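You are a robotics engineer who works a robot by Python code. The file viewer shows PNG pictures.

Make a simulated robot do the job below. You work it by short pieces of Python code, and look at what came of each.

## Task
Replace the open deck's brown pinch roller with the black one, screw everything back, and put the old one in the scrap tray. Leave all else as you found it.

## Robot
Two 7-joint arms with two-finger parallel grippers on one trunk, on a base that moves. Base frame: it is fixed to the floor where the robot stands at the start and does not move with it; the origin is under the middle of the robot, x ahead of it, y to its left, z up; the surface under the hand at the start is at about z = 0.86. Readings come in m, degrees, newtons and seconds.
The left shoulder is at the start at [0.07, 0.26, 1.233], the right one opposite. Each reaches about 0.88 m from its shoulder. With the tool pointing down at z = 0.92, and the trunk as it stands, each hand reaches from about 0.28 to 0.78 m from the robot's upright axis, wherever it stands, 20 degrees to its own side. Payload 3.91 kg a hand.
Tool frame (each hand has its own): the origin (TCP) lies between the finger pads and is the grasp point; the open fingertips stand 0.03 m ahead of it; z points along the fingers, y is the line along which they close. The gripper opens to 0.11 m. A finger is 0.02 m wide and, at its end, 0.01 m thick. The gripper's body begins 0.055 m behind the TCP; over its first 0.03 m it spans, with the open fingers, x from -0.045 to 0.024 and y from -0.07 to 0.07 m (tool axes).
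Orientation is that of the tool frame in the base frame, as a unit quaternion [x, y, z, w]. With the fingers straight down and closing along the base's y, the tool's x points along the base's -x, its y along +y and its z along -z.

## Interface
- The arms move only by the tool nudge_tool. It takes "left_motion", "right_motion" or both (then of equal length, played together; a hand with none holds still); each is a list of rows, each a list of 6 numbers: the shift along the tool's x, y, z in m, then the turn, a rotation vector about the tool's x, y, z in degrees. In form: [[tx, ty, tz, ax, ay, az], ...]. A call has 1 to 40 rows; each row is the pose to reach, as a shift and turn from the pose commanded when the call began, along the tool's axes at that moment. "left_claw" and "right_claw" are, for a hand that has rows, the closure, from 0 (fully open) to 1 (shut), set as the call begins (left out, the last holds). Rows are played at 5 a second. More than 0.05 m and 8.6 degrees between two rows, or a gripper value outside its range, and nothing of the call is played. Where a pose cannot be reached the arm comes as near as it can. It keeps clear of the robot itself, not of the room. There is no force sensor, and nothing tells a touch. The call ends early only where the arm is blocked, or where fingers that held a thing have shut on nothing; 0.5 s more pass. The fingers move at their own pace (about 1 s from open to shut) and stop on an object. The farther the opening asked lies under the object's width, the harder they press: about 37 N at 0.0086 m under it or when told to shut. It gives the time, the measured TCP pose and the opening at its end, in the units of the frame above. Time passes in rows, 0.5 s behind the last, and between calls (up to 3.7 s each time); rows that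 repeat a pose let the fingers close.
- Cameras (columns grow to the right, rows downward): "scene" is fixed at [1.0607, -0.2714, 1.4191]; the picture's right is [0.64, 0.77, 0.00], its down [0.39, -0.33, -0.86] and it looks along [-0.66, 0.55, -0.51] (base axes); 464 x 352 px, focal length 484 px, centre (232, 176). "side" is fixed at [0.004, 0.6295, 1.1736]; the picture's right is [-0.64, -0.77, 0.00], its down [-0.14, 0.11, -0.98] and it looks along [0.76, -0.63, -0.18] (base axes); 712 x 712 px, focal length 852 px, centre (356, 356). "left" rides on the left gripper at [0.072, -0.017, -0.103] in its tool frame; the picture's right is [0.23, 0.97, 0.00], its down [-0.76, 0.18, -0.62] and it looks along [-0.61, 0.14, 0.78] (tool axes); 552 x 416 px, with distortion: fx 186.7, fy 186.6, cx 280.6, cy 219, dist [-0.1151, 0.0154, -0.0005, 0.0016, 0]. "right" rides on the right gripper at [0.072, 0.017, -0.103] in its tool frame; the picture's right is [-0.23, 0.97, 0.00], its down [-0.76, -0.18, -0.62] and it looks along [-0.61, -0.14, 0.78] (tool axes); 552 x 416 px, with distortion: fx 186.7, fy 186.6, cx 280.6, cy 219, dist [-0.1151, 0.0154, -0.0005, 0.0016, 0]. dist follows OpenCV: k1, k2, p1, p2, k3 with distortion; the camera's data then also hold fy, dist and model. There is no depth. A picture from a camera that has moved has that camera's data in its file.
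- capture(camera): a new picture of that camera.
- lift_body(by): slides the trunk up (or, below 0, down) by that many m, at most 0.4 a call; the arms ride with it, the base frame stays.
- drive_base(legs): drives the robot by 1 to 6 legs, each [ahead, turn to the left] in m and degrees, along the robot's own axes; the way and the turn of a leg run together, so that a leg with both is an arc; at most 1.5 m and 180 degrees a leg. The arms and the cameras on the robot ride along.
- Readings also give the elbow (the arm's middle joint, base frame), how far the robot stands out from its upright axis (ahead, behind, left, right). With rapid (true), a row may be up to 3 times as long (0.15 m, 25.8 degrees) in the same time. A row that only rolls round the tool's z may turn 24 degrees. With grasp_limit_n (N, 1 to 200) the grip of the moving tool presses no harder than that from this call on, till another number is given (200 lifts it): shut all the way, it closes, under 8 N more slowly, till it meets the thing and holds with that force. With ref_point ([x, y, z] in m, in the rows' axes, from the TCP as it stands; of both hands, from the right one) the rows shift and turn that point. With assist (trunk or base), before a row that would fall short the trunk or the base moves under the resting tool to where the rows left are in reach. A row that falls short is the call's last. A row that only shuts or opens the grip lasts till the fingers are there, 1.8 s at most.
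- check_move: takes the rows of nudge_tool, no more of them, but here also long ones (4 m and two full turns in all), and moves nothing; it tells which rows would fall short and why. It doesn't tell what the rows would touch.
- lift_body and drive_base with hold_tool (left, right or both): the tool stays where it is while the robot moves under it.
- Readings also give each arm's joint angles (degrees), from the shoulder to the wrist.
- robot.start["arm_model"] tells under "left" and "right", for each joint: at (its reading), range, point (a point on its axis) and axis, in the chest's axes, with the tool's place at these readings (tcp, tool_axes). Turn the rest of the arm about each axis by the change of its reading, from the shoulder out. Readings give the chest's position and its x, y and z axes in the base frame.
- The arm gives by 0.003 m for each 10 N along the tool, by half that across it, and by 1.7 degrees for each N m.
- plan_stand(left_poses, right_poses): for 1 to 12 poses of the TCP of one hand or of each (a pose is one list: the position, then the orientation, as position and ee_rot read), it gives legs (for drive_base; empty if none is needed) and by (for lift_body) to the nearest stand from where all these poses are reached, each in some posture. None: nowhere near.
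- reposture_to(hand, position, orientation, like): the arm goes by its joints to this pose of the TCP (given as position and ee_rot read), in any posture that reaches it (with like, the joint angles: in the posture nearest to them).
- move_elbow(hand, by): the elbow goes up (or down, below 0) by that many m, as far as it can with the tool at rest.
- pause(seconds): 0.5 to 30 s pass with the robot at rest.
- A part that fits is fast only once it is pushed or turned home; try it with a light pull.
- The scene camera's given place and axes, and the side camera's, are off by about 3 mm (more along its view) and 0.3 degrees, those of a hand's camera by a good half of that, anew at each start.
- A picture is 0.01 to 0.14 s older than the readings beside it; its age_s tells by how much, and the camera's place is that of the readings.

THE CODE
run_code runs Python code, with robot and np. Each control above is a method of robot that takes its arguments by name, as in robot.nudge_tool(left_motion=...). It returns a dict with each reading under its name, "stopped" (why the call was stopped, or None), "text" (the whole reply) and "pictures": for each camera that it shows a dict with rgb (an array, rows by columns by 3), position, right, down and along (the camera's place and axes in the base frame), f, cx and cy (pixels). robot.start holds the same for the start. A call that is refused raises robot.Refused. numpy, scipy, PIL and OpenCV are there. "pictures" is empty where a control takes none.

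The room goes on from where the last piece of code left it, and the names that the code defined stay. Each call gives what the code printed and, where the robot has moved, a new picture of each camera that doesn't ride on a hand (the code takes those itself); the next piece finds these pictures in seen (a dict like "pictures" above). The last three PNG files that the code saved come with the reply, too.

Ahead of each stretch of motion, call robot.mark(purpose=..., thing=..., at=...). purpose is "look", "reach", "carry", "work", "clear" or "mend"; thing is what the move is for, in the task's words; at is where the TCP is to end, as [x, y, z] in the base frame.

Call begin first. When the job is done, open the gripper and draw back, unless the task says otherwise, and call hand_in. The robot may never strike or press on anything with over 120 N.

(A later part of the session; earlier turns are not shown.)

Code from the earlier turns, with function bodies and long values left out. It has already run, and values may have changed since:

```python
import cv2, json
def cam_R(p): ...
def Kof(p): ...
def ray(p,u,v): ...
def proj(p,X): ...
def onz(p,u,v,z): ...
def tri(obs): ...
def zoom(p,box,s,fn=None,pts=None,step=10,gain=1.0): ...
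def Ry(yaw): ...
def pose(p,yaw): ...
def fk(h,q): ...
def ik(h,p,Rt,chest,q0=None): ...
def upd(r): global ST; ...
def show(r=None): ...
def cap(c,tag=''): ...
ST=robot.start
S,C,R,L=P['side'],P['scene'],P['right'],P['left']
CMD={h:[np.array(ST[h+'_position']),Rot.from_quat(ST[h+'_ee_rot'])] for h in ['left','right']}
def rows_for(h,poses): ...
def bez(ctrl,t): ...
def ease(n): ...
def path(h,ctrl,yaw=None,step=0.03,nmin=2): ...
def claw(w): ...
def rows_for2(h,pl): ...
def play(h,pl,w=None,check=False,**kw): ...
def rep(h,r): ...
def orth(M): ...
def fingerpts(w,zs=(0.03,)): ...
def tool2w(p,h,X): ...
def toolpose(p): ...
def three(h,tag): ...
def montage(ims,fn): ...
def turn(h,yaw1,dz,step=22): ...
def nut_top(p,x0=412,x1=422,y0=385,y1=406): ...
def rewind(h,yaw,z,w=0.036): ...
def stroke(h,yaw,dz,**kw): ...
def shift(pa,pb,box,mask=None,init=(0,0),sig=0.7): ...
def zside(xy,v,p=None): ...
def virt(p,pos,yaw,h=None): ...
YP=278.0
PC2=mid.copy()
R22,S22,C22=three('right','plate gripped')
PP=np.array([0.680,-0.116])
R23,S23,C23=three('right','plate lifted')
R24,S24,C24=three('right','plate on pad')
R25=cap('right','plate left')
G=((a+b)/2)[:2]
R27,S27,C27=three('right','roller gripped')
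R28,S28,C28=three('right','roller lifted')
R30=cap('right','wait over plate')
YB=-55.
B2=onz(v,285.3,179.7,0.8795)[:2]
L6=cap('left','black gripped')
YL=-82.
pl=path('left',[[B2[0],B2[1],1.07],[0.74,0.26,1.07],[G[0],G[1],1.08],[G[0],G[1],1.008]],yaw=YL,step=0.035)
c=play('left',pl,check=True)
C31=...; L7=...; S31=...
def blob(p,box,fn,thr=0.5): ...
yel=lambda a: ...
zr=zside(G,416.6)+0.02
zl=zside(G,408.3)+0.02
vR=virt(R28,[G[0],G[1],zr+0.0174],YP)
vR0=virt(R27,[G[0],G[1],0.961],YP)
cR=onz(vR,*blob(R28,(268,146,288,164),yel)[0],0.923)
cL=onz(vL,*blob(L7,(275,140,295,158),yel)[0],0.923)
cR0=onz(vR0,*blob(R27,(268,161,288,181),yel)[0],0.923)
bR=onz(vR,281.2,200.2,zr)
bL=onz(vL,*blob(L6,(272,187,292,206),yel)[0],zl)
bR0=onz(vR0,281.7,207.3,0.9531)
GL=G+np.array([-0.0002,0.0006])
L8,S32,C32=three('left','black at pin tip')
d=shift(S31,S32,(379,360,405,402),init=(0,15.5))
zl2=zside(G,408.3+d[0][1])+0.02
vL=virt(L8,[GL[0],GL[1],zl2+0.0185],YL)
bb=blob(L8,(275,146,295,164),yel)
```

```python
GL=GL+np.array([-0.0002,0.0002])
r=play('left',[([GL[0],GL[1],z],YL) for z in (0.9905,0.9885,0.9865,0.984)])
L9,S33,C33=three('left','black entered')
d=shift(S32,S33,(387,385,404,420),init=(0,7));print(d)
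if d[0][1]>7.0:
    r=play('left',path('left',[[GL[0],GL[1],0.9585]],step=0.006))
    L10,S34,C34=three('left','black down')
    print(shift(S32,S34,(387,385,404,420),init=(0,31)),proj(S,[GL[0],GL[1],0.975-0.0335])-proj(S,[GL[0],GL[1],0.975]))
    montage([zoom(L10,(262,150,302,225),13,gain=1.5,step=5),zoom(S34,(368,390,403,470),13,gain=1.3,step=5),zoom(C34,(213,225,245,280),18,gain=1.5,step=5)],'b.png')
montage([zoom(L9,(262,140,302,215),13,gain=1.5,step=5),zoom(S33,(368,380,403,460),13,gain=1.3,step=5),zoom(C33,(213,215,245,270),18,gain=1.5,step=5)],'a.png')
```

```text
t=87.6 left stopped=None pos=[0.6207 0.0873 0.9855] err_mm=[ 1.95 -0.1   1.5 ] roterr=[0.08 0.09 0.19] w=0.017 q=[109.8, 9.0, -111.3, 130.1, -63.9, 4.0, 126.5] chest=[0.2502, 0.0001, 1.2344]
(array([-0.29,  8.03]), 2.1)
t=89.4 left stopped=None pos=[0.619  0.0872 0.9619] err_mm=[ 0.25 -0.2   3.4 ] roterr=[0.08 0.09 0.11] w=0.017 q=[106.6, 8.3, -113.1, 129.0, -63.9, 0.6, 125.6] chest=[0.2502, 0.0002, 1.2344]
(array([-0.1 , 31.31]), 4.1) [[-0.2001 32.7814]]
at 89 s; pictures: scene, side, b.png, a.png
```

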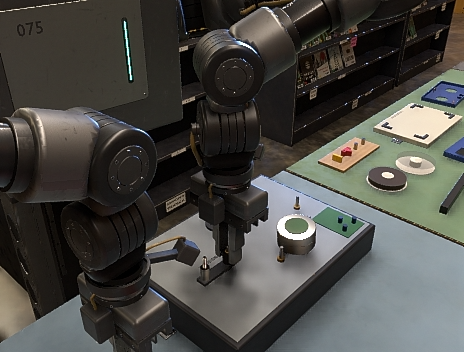

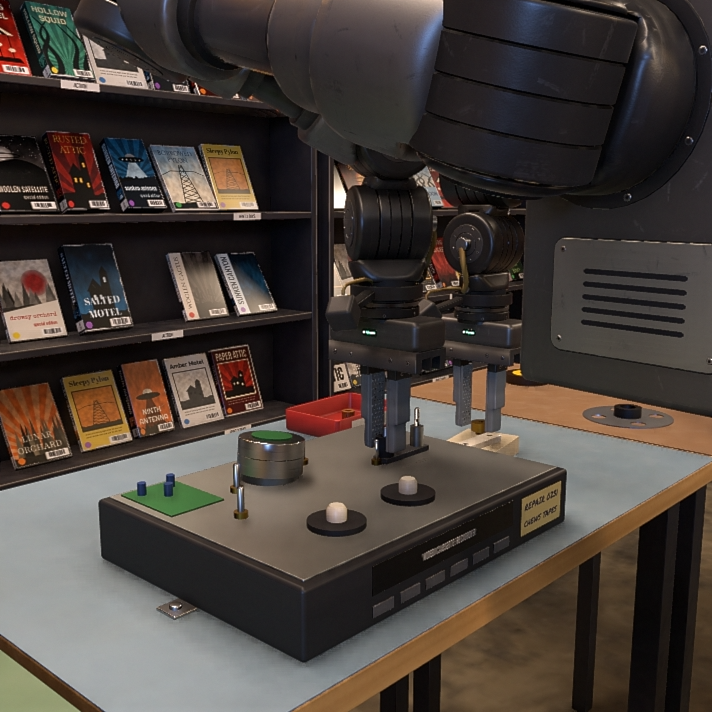

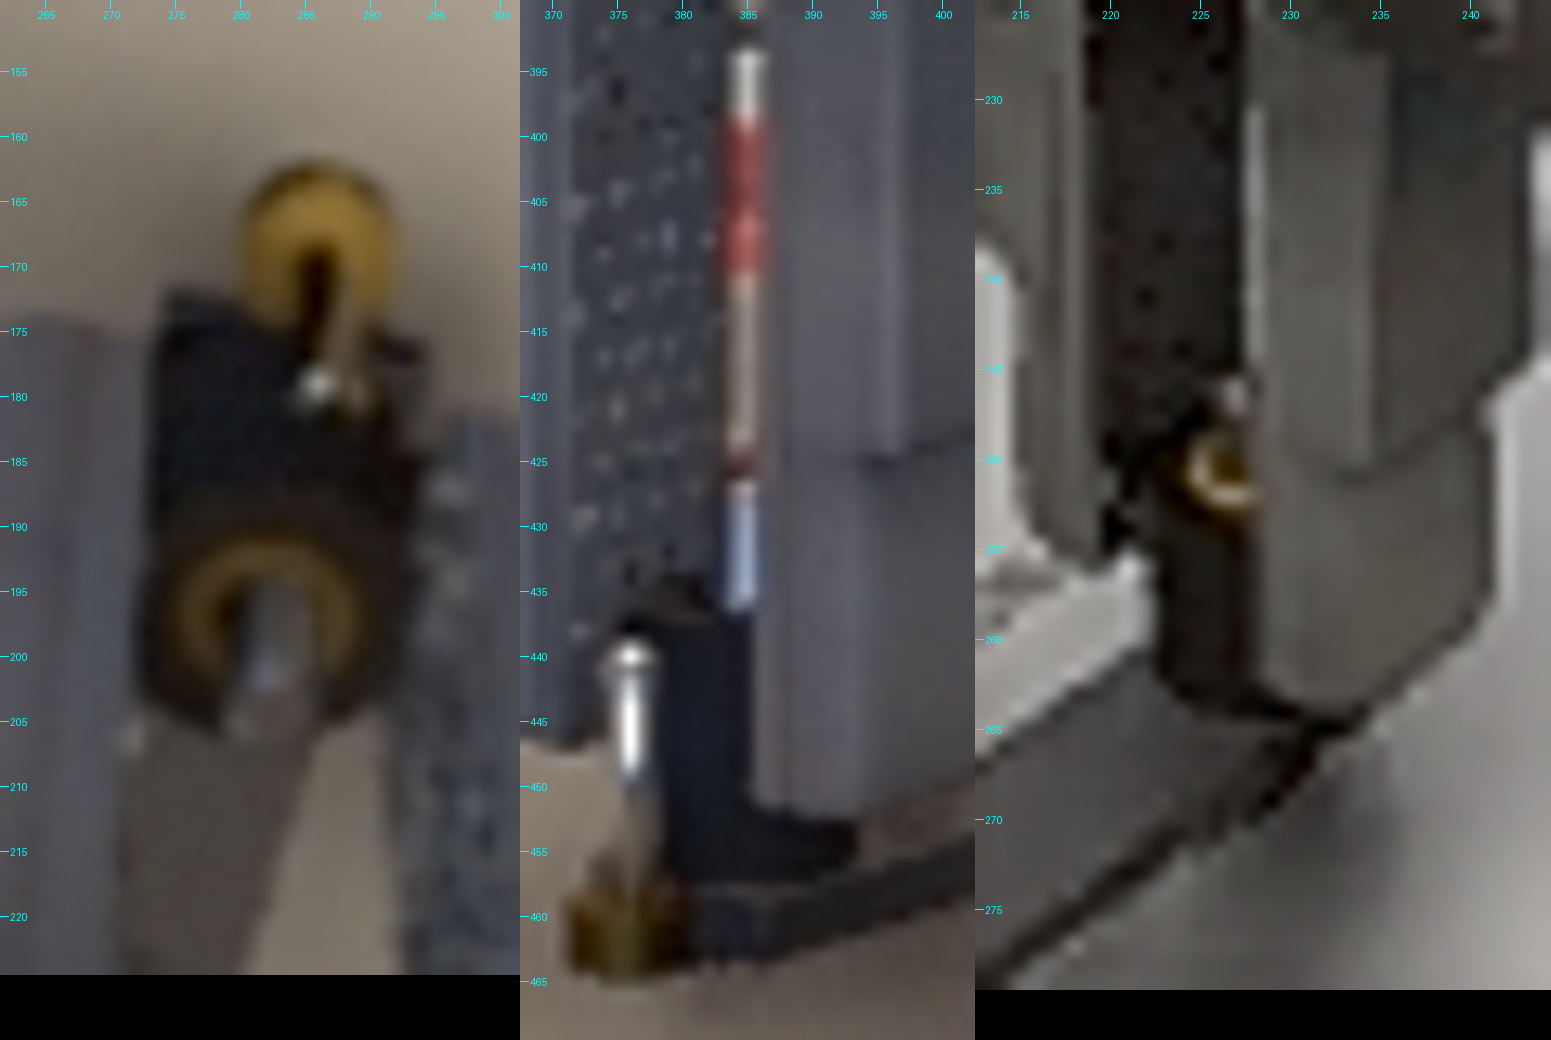

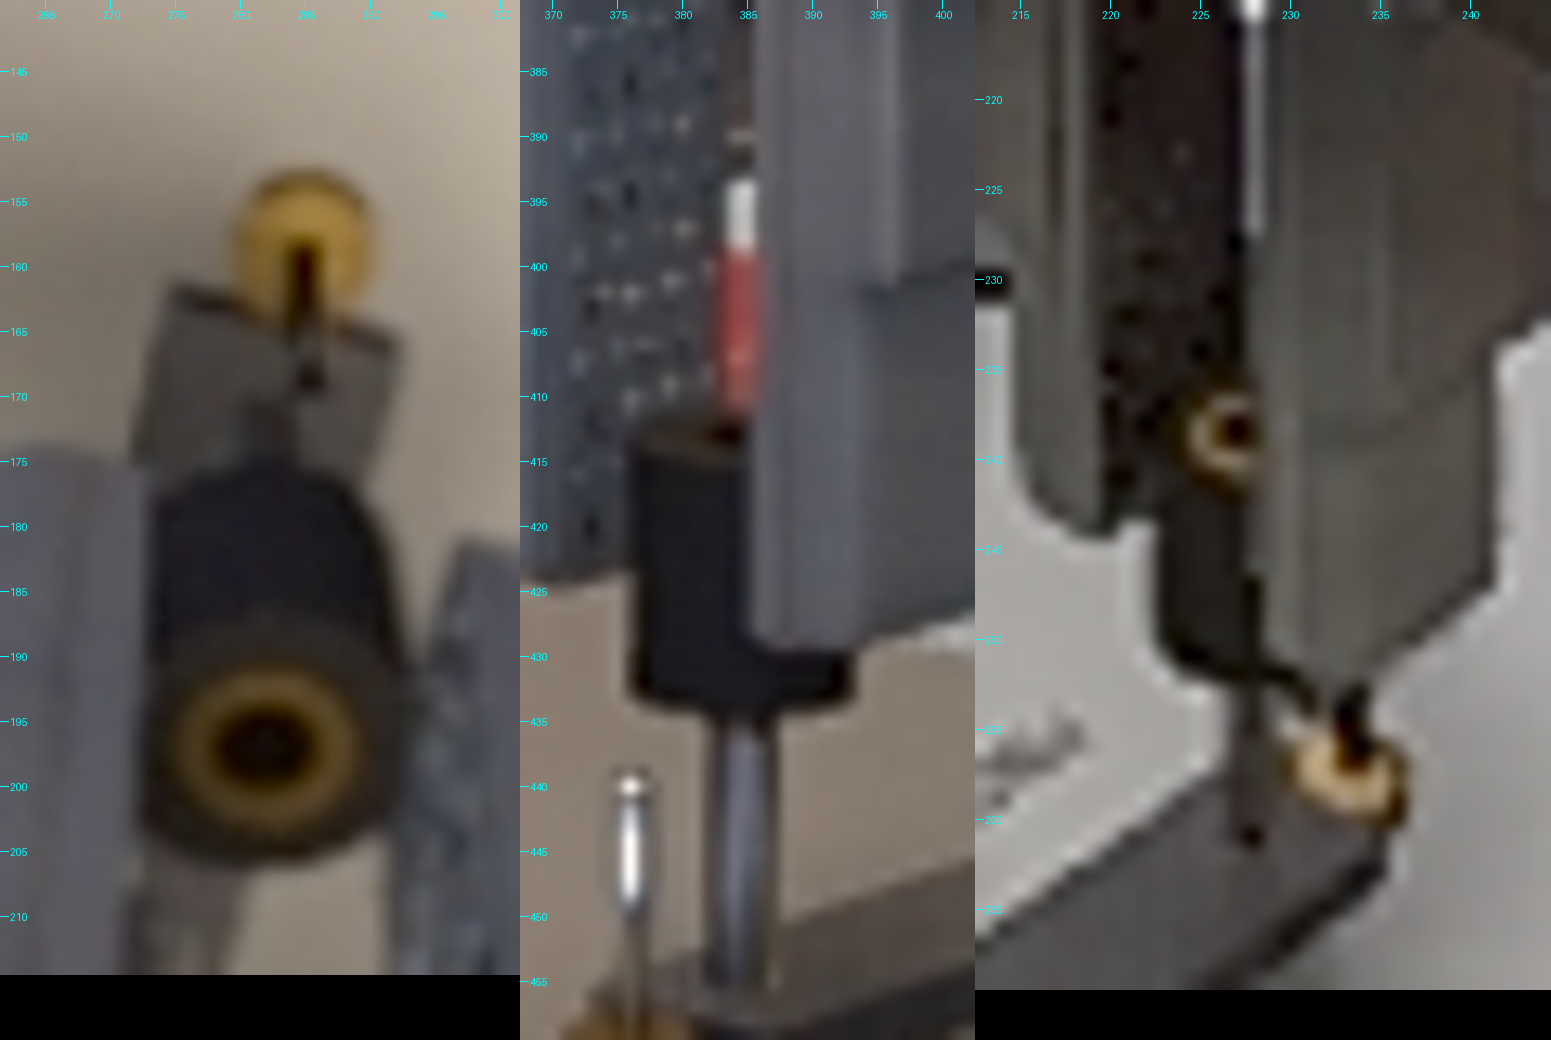

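```python
robot.mark(purpose='clear',thing='black pinch roller',at=[0.70,0.34,1.08])
save=CMD['left'][0].copy()
CMD['left'][0]=np.array([GL[0],GL[1],0.985])
pl2=path('left',[[GL[0],GL[1],1.08],[0.64,0.15,1.08],[0.70,0.34,1.08]],step=0.04)
CMD['left'][0]=save
pl=[(save,YL),([GL[0],GL[1],0.965],YL),([GL[0],GL[1],0.975],YL),([GL[0],GL[1],0.985],YL)]+pl2
r=play('left',pl,w=0.034)
R31,S35,C35=three('right','black seated')
rep('right',ST)
montage([zoom(S24,(365,395,435,470),10,gain=1.3),zoom(S35,(365,395,435,470),10,gain=1.3)],'a.png')
montage([zoom(C24,(190,235,245,295),12,gain=1.3),zoom(C35,(190,235,245,295),12,gain=1.3)],'b.png')
montage([zoom(R25,(245,125,325,230),9),zoom(R31,(245,125,325,230),9)],'c.png')
dark=lambda a:-a.sum(2)
for p in [R25,R30,R31]: print(blob(p,(267,148,283,165),dark),blob(p,(281,199,294,212),dark))
for p in [R22,R23,R24]: print(blob(p,(265,158,282,175),dark),blob(p,(282,214,293,226),dark))
```

```text
t=93.1 left stopped=None pos=[0.6997 0.3407 1.0817] err_mm=[-0.3  0.7  1.7] roterr=[-0.01  0.16  0.11] w=0.0343 q=[129.2, 46.9, -124.3, 120.7, -73.4, 20.1, 76.9] chest=[0.2503, -0.0001, 1.2332]
t=93.1 right stopped=None pos=[ 0.6796 -0.1155  0.9352] err_mm=[-0.4  0.5  0.2] roterr=[ 0.09 -0.08 -0.13] w=0.0316 q=[99.5, 15.7, -111.3, 117.8, -69.2, -0.5, -87.7] chest=[0.2503, -0.0001, 1.2332]
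(array([275.1492, 156.065 ]), 8.276269912719727, 8.856575012207031) (array([287.6996, 205.5599]), 6.413511753082275, 7.407663345336914)
(array([274.5727, 157.015 ]), 8.242609024047852, 8.698185920715332) (array([287.1626, 206.2406]), 5.895345687866211, 7.3901753425598145)
(array([274.5424, 157.156 ]), 8.45867919921875, 8.689372062683105) (array([287.0762, 206.3574]), 6.021251678466797, 7.434141159057617)
(array([273.335, 166.825]), 9.952034950256348, 10.265110969543457) (array([287.8272, 221.61  ]), 8.978193283081055, 9.849499702453613)
(array([273.3867, 166.6609]), 9.552050590515137, 9.960099220275879) (array([287.9737, 219.7948]), 6.177794933319092, 7.797429084777832)
(array([273.3897, 166.6576]), 9.4443941116333, 10.064133644104004) (array([287.8626, 219.8997]), 6.165870666503906, 7.803858757019043)
at 93 s; pictures: scene, side, a.png, b.png, c.png
```

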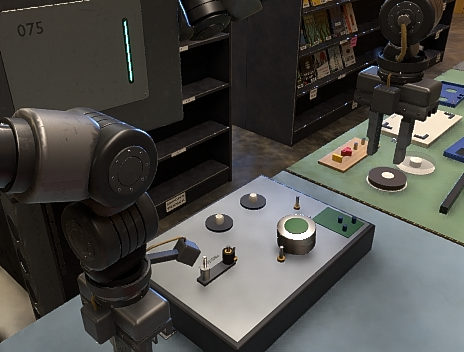

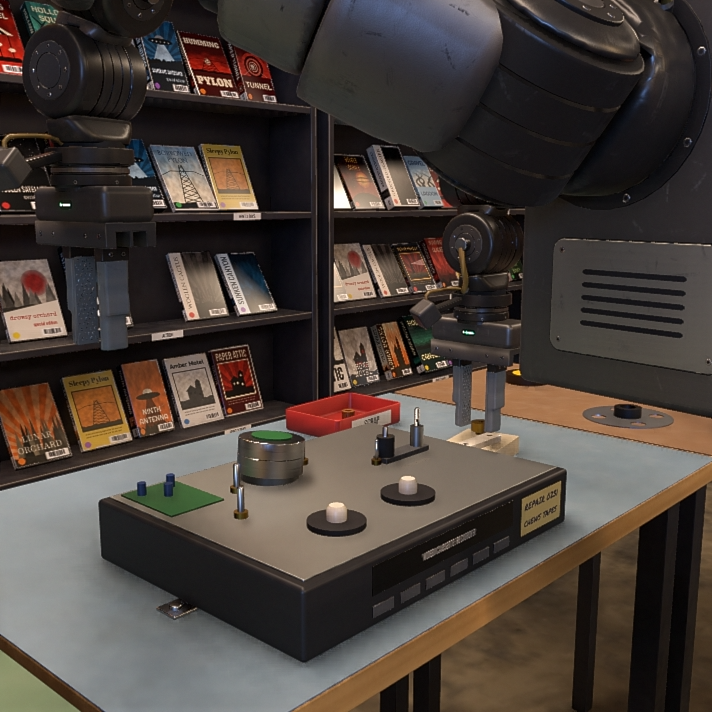

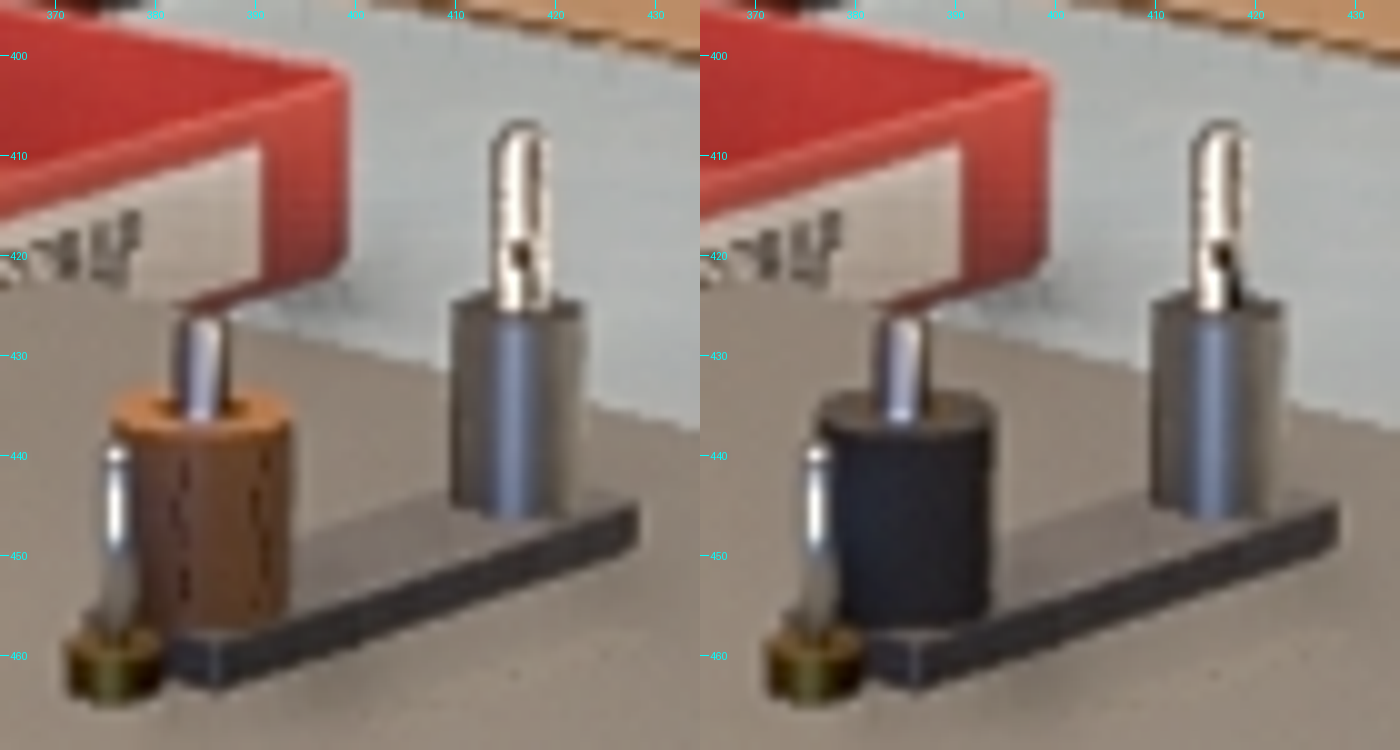

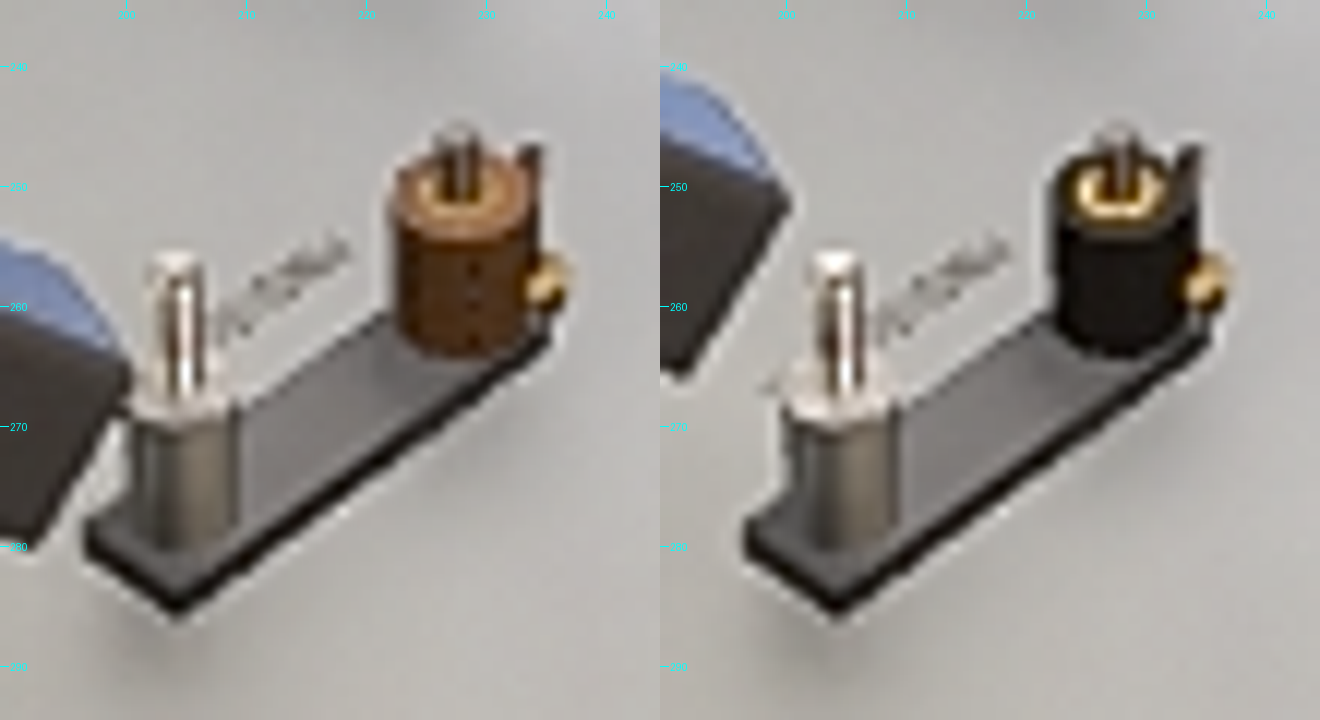

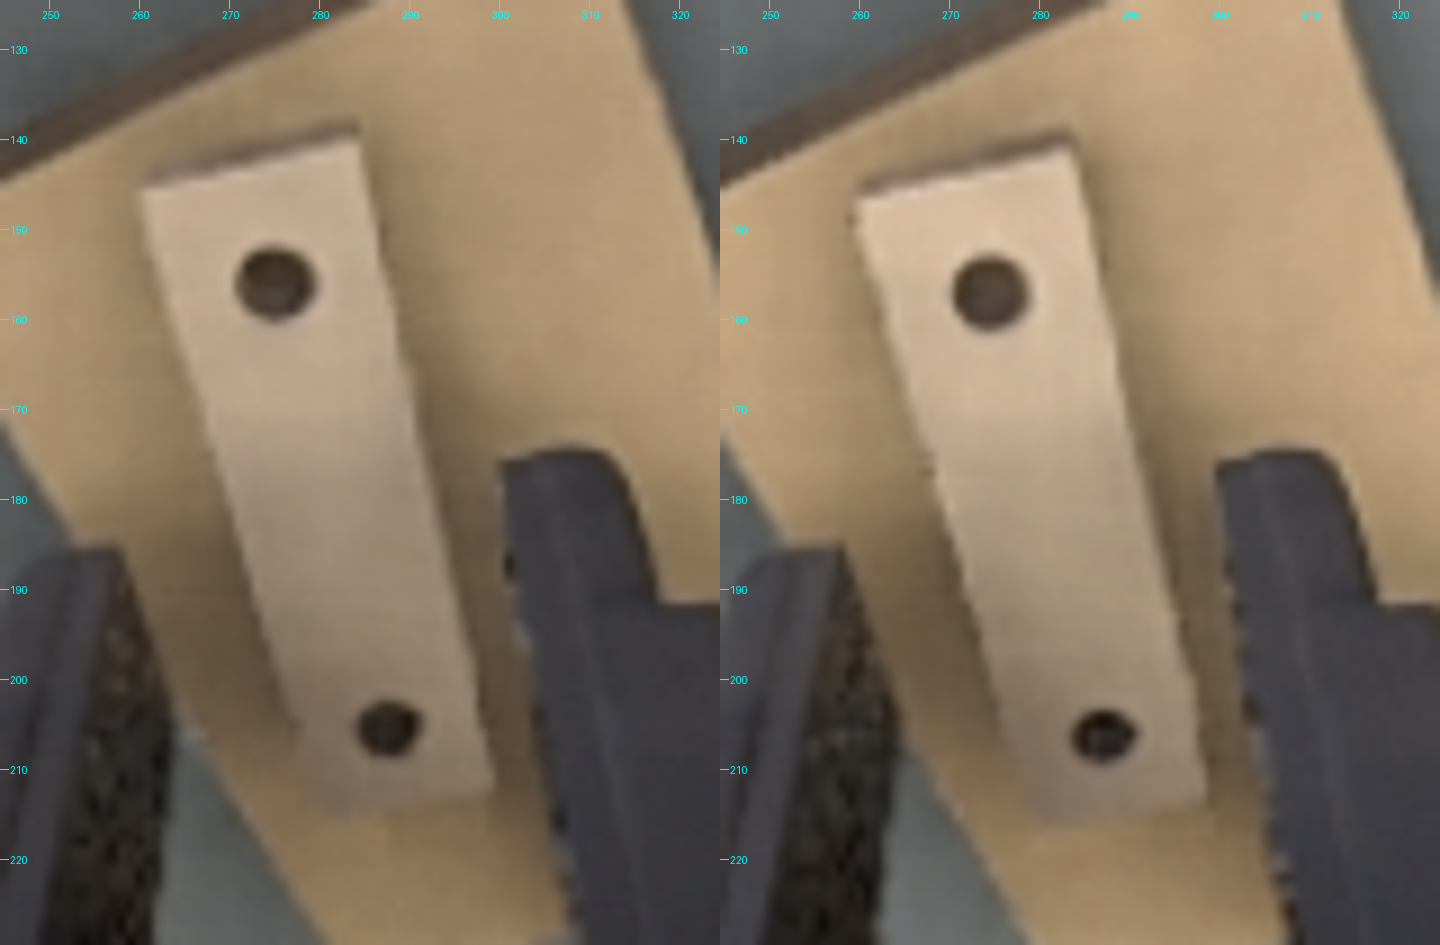

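```python
def holes(p,b1,b2): return blob(p,b1,dark)[0],blob(p,b2,dark)[0]
HB=((265,158,282,175),(282,214,293,226))
h_ref=holes(R23,*HB)
v0=virt(R23,[0,0,0.0238],YP);ref=np.mean([onz(v0,*h,0) for h in h_ref],0)
v=virt(R31,[PP[0],PP[1],0.935],YP);now=np.mean([onz(v,*h,0.8897) for h in holes(R31,(267,148,283,165),(281,199,294,212))],0)
PP2=(now-ref)[:2];print(ref,now,PP2)
assert np.linalg.norm(PP2-PP)<0.003
robot.mark(purpose='reach',thing='retaining plate',at=[PP2[0],PP2[1],0.9136])
r=play('right',path('right',[[PP2[0],PP2[1],0.925],[PP2[0],PP2[1],0.9136]],step=0.01))
r=play('right',[([PP2[0],PP2[1],0.9136],YP)],w=0,grasp_limit_n=20)
R32=cap('right','plate regrip');print(holes(R32,*HB),h_ref)
assert ST['right_gripper_width']>0.015
robot.mark(purpose='carry',thing='retaining plate',at=[PC2[0],PC2[1],0.9757])
pl=path('right',[[PP2[0],PP2[1],0.98],[PP2[0],PP2[1],1.04],[PC2[0],PC2[1],1.06],[PC2[0],PC2[1],1.0]],step=0.03)
print(np.array([np.r_[p,y] for p,y in pl]))
r=play('right',pl)
R33,S36,C36=three('right','plate over posts');print(holes(R33,*HB))
montage([zoom(R23,(240,115,325,240),8,gain=1.2),zoom(R33,(240,115,325,240),8,gain=1.2)],'a.png')
montage([zoom(S23,(365,370,445,470),9,gain=1.3),zoom(S36,(365,370,445,470),9,gain=1.3)],'b.png')
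montage([zoom(C23,(180,215,245,295),11,gain=1.3),zoom(C36,(180,215,245,295),11,gain=1.3)],'c.png')
print('side',shift(S23,S36,(368,392,433,416)),'scene',shift(C23,C36,(191,238,216,259)),'hand collar',shift(R23,R33,(262,120,280,134)))
```

```text
[ 0.0002 -0.0011  0.    ] [ 0.6801 -0.1178  0.8897] [ 0.6799 -0.1167]
t=94.3 right stopped=None pos=[ 0.6803 -0.1169  0.9138] err_mm=[ 0.35 -0.17  0.2 ] roterr=[ 0.09 -0.08 -0.05] w=0.0316 q=[96.9, 15.5, -112.5, 116.3, -68.4, -3.0, -89.0] chest=[0.2504, -0.0001, 1.2332]
t=95.5 right stopped=None pos=[ 0.6806 -0.117   0.9141] err_mm=[ 0.65 -0.27  0.5 ] roterr=[-0.   -0.   -0.05] w=0.0192 q=[96.9, 15.5, -112.5, 116.3, -68.5, -2.9, -89.1] chest=[0.2504, 0.0, 1.2332]
(array([273.3845, 166.1633]), array([287.7381, 219.3795])) (array([273.3867, 166.6609]), array([287.9737, 219.7948]))
[[  0.6799  -0.1167   0.9205 278.    ]
 [  0.6798  -0.1164   0.9344 278.    ]
 [  0.6791  -0.1141   0.955  278.    ]
 [  0.6761  -0.105    0.9808 278.    ]
 [  0.6707  -0.0881   1.002  278.    ]
 [  0.6635  -0.0661   1.0171 278.    ]
 [  0.6556  -0.0415   1.0268 278.    ]
 [  0.6472  -0.0156   1.032  278.    ]
 [  0.6387   0.0107   1.0328 278.    ]
 [  0.6303   0.0365   1.028  278.    ]
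 [  0.6247   0.0538   1.0182 278.    ]
 [  0.6224   0.061    1.0068 278.    ]
 [  0.6221   0.0619   1.     278.    ]]
t=98.6 right stopped=None pos=[0.6225 0.0623 1.0002] err_mm=[0.44 0.39 0.2 ] roterr=[-0.   -0.   -0.05] w=0.0192 q=[108.6, -11.0, -103.6, 107.6, -68.1, 12.3, -69.2] chest=[0.2503, 0.0, 1.2327]
(array([273.3879, 166.1233]), array([287.6298, 219.3693]))
side (array([-0.04, -0.1 ]), 6.4) scene (array([0.17, 0.08]), 4.6) hand collar (array([0.1 , 0.12]), 2.7)
at 99 s; pictures: scene, side, a.png, b.png, c.png
```

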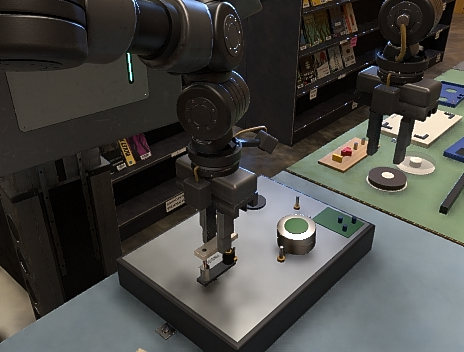

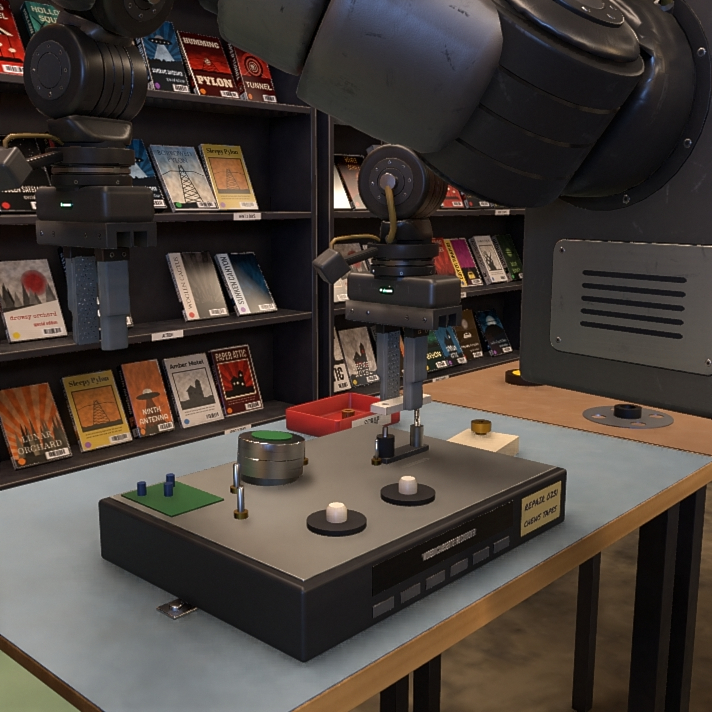

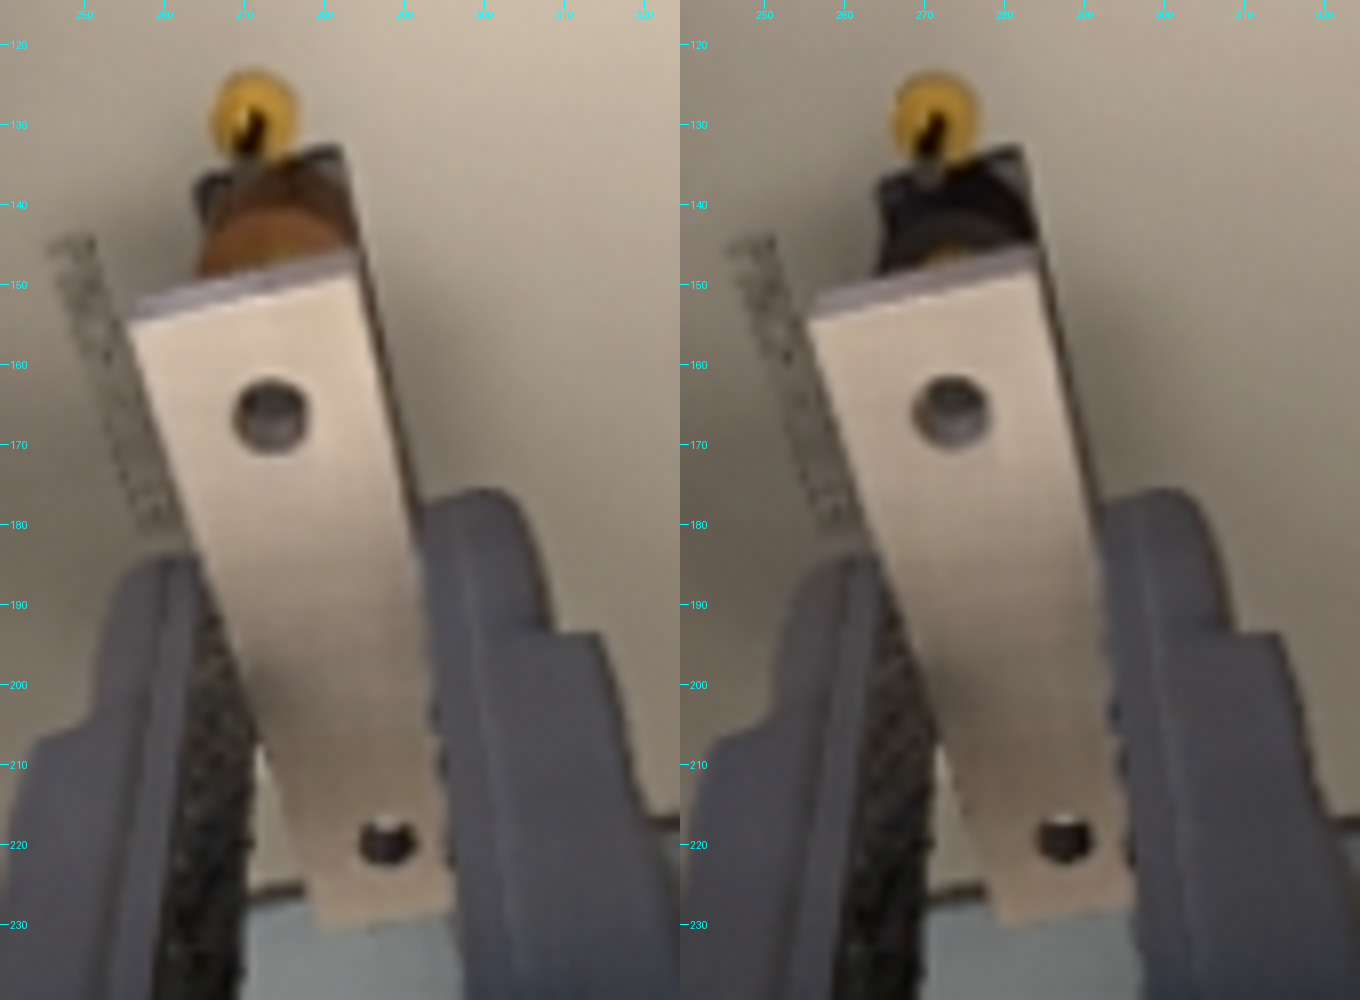

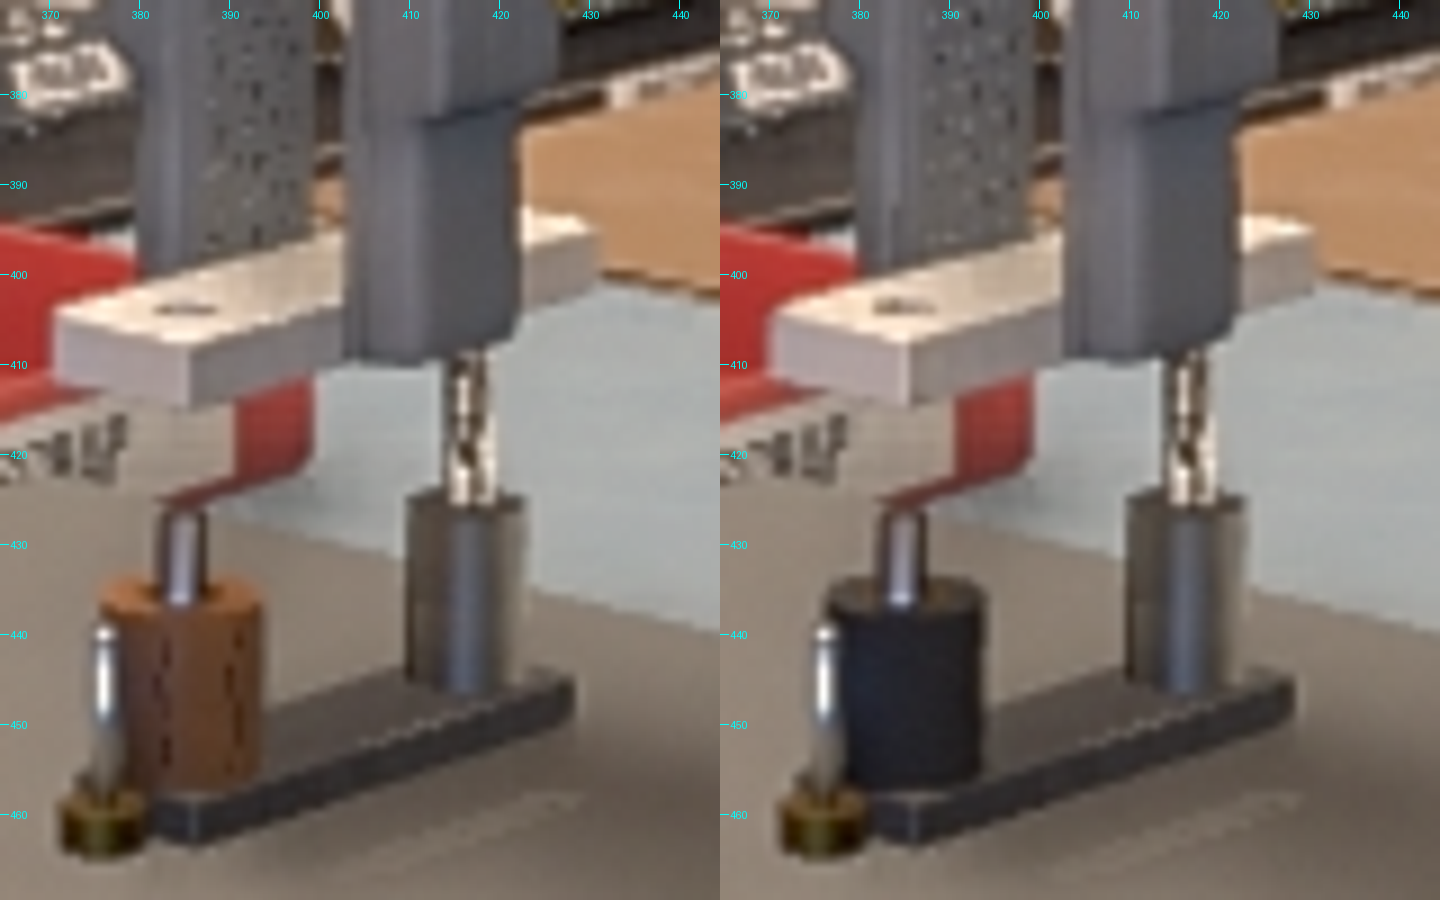

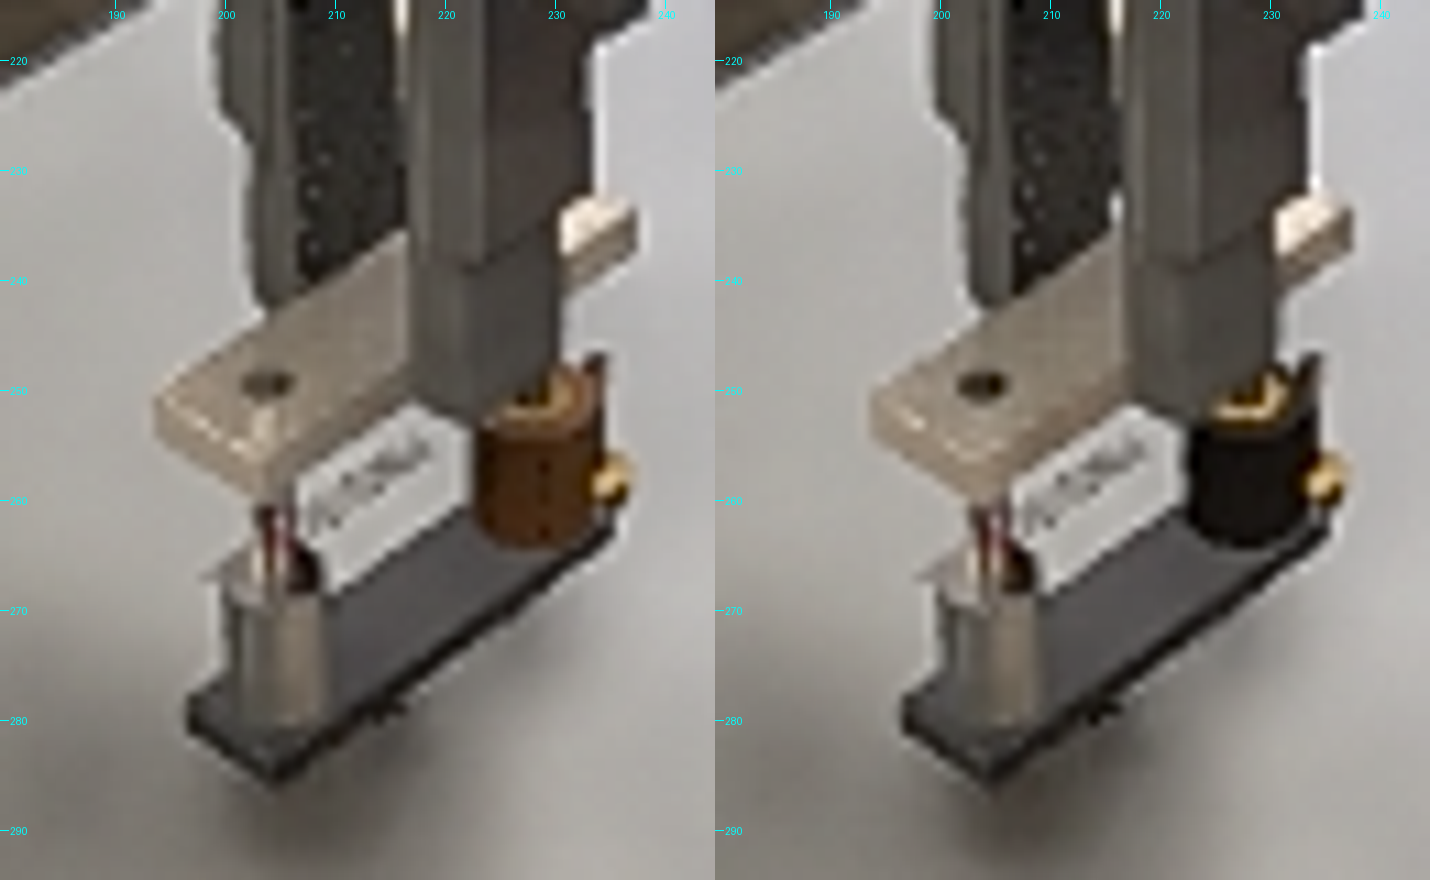

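```python
PC3=PC2+np.array([0.0002,-0.0002])
r=play('right',[([PC3[0],PC3[1],z],YP) for z in (0.9975,0.995,0.9925,0.990)])
S37=cap('side','plate entered')
d=shift(S36,S37,(404,372,421,407),init=(0,9));print(d)
if d[0][1]>8.6:
    r=play('right',[([PC3[0],PC3[1],z],YP) for z in (0.987,0.9845,0.982,0.979,0.9765,0.9747)])
R34,S38,C38=three('right','plate down');print(holes(R34,*HB))
print(shift(S22,S38,(368,418,402,442)),shift(S22,S38,(404,392,421,430)))
montage([zoom(R22,(240,115,325,240),8,gain=1.2),zoom(R34,(240,115,325,240),8,gain=1.2)],'a.png')
montage([zoom(S22,(365,370,445,470),9,gain=1.3),zoom(S38,(365,370,445,470),9,gain=1.3)],'b.png')
montage([zoom(C22,(180,215,245,295),11,gain=1.3),zoom(C38,(180,215,245,295),11,gain=1.3)],'c.png')
```

```text
t=99.7 right stopped=None pos=[0.6217 0.0618 0.9903] err_mm=[-0.56  0.09  0.3 ] roterr=[-0.   -0.   -0.05] w=0.0192 q=[107.5, -11.3, -104.5, 107.4, -67.8, 11.1, -69.3] chest=[0.2504, 0.0, 1.2327]
(array([ 0.33, 10.05]), 2.1)
t=101.1 right stopped=None pos=[0.6236 0.0625 0.9755] err_mm=[1.34 0.79 0.8 ] roterr=[-0.16 -0.01 -0.13] w=0.0192 q=[105.9, -11.8, -105.8, 106.9, -67.4, 9.5, -69.6] chest=[0.2503, 0.0, 1.2328]
(array([273.3862, 166.3652]), array([287.6819, 221.1496]))
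(array([-0.14, -0.21]), 8.0) (array([-0.21, -0.41]), 1.9)
at 101 s; pictures: scene, side, a.png, b.png, c.png
```

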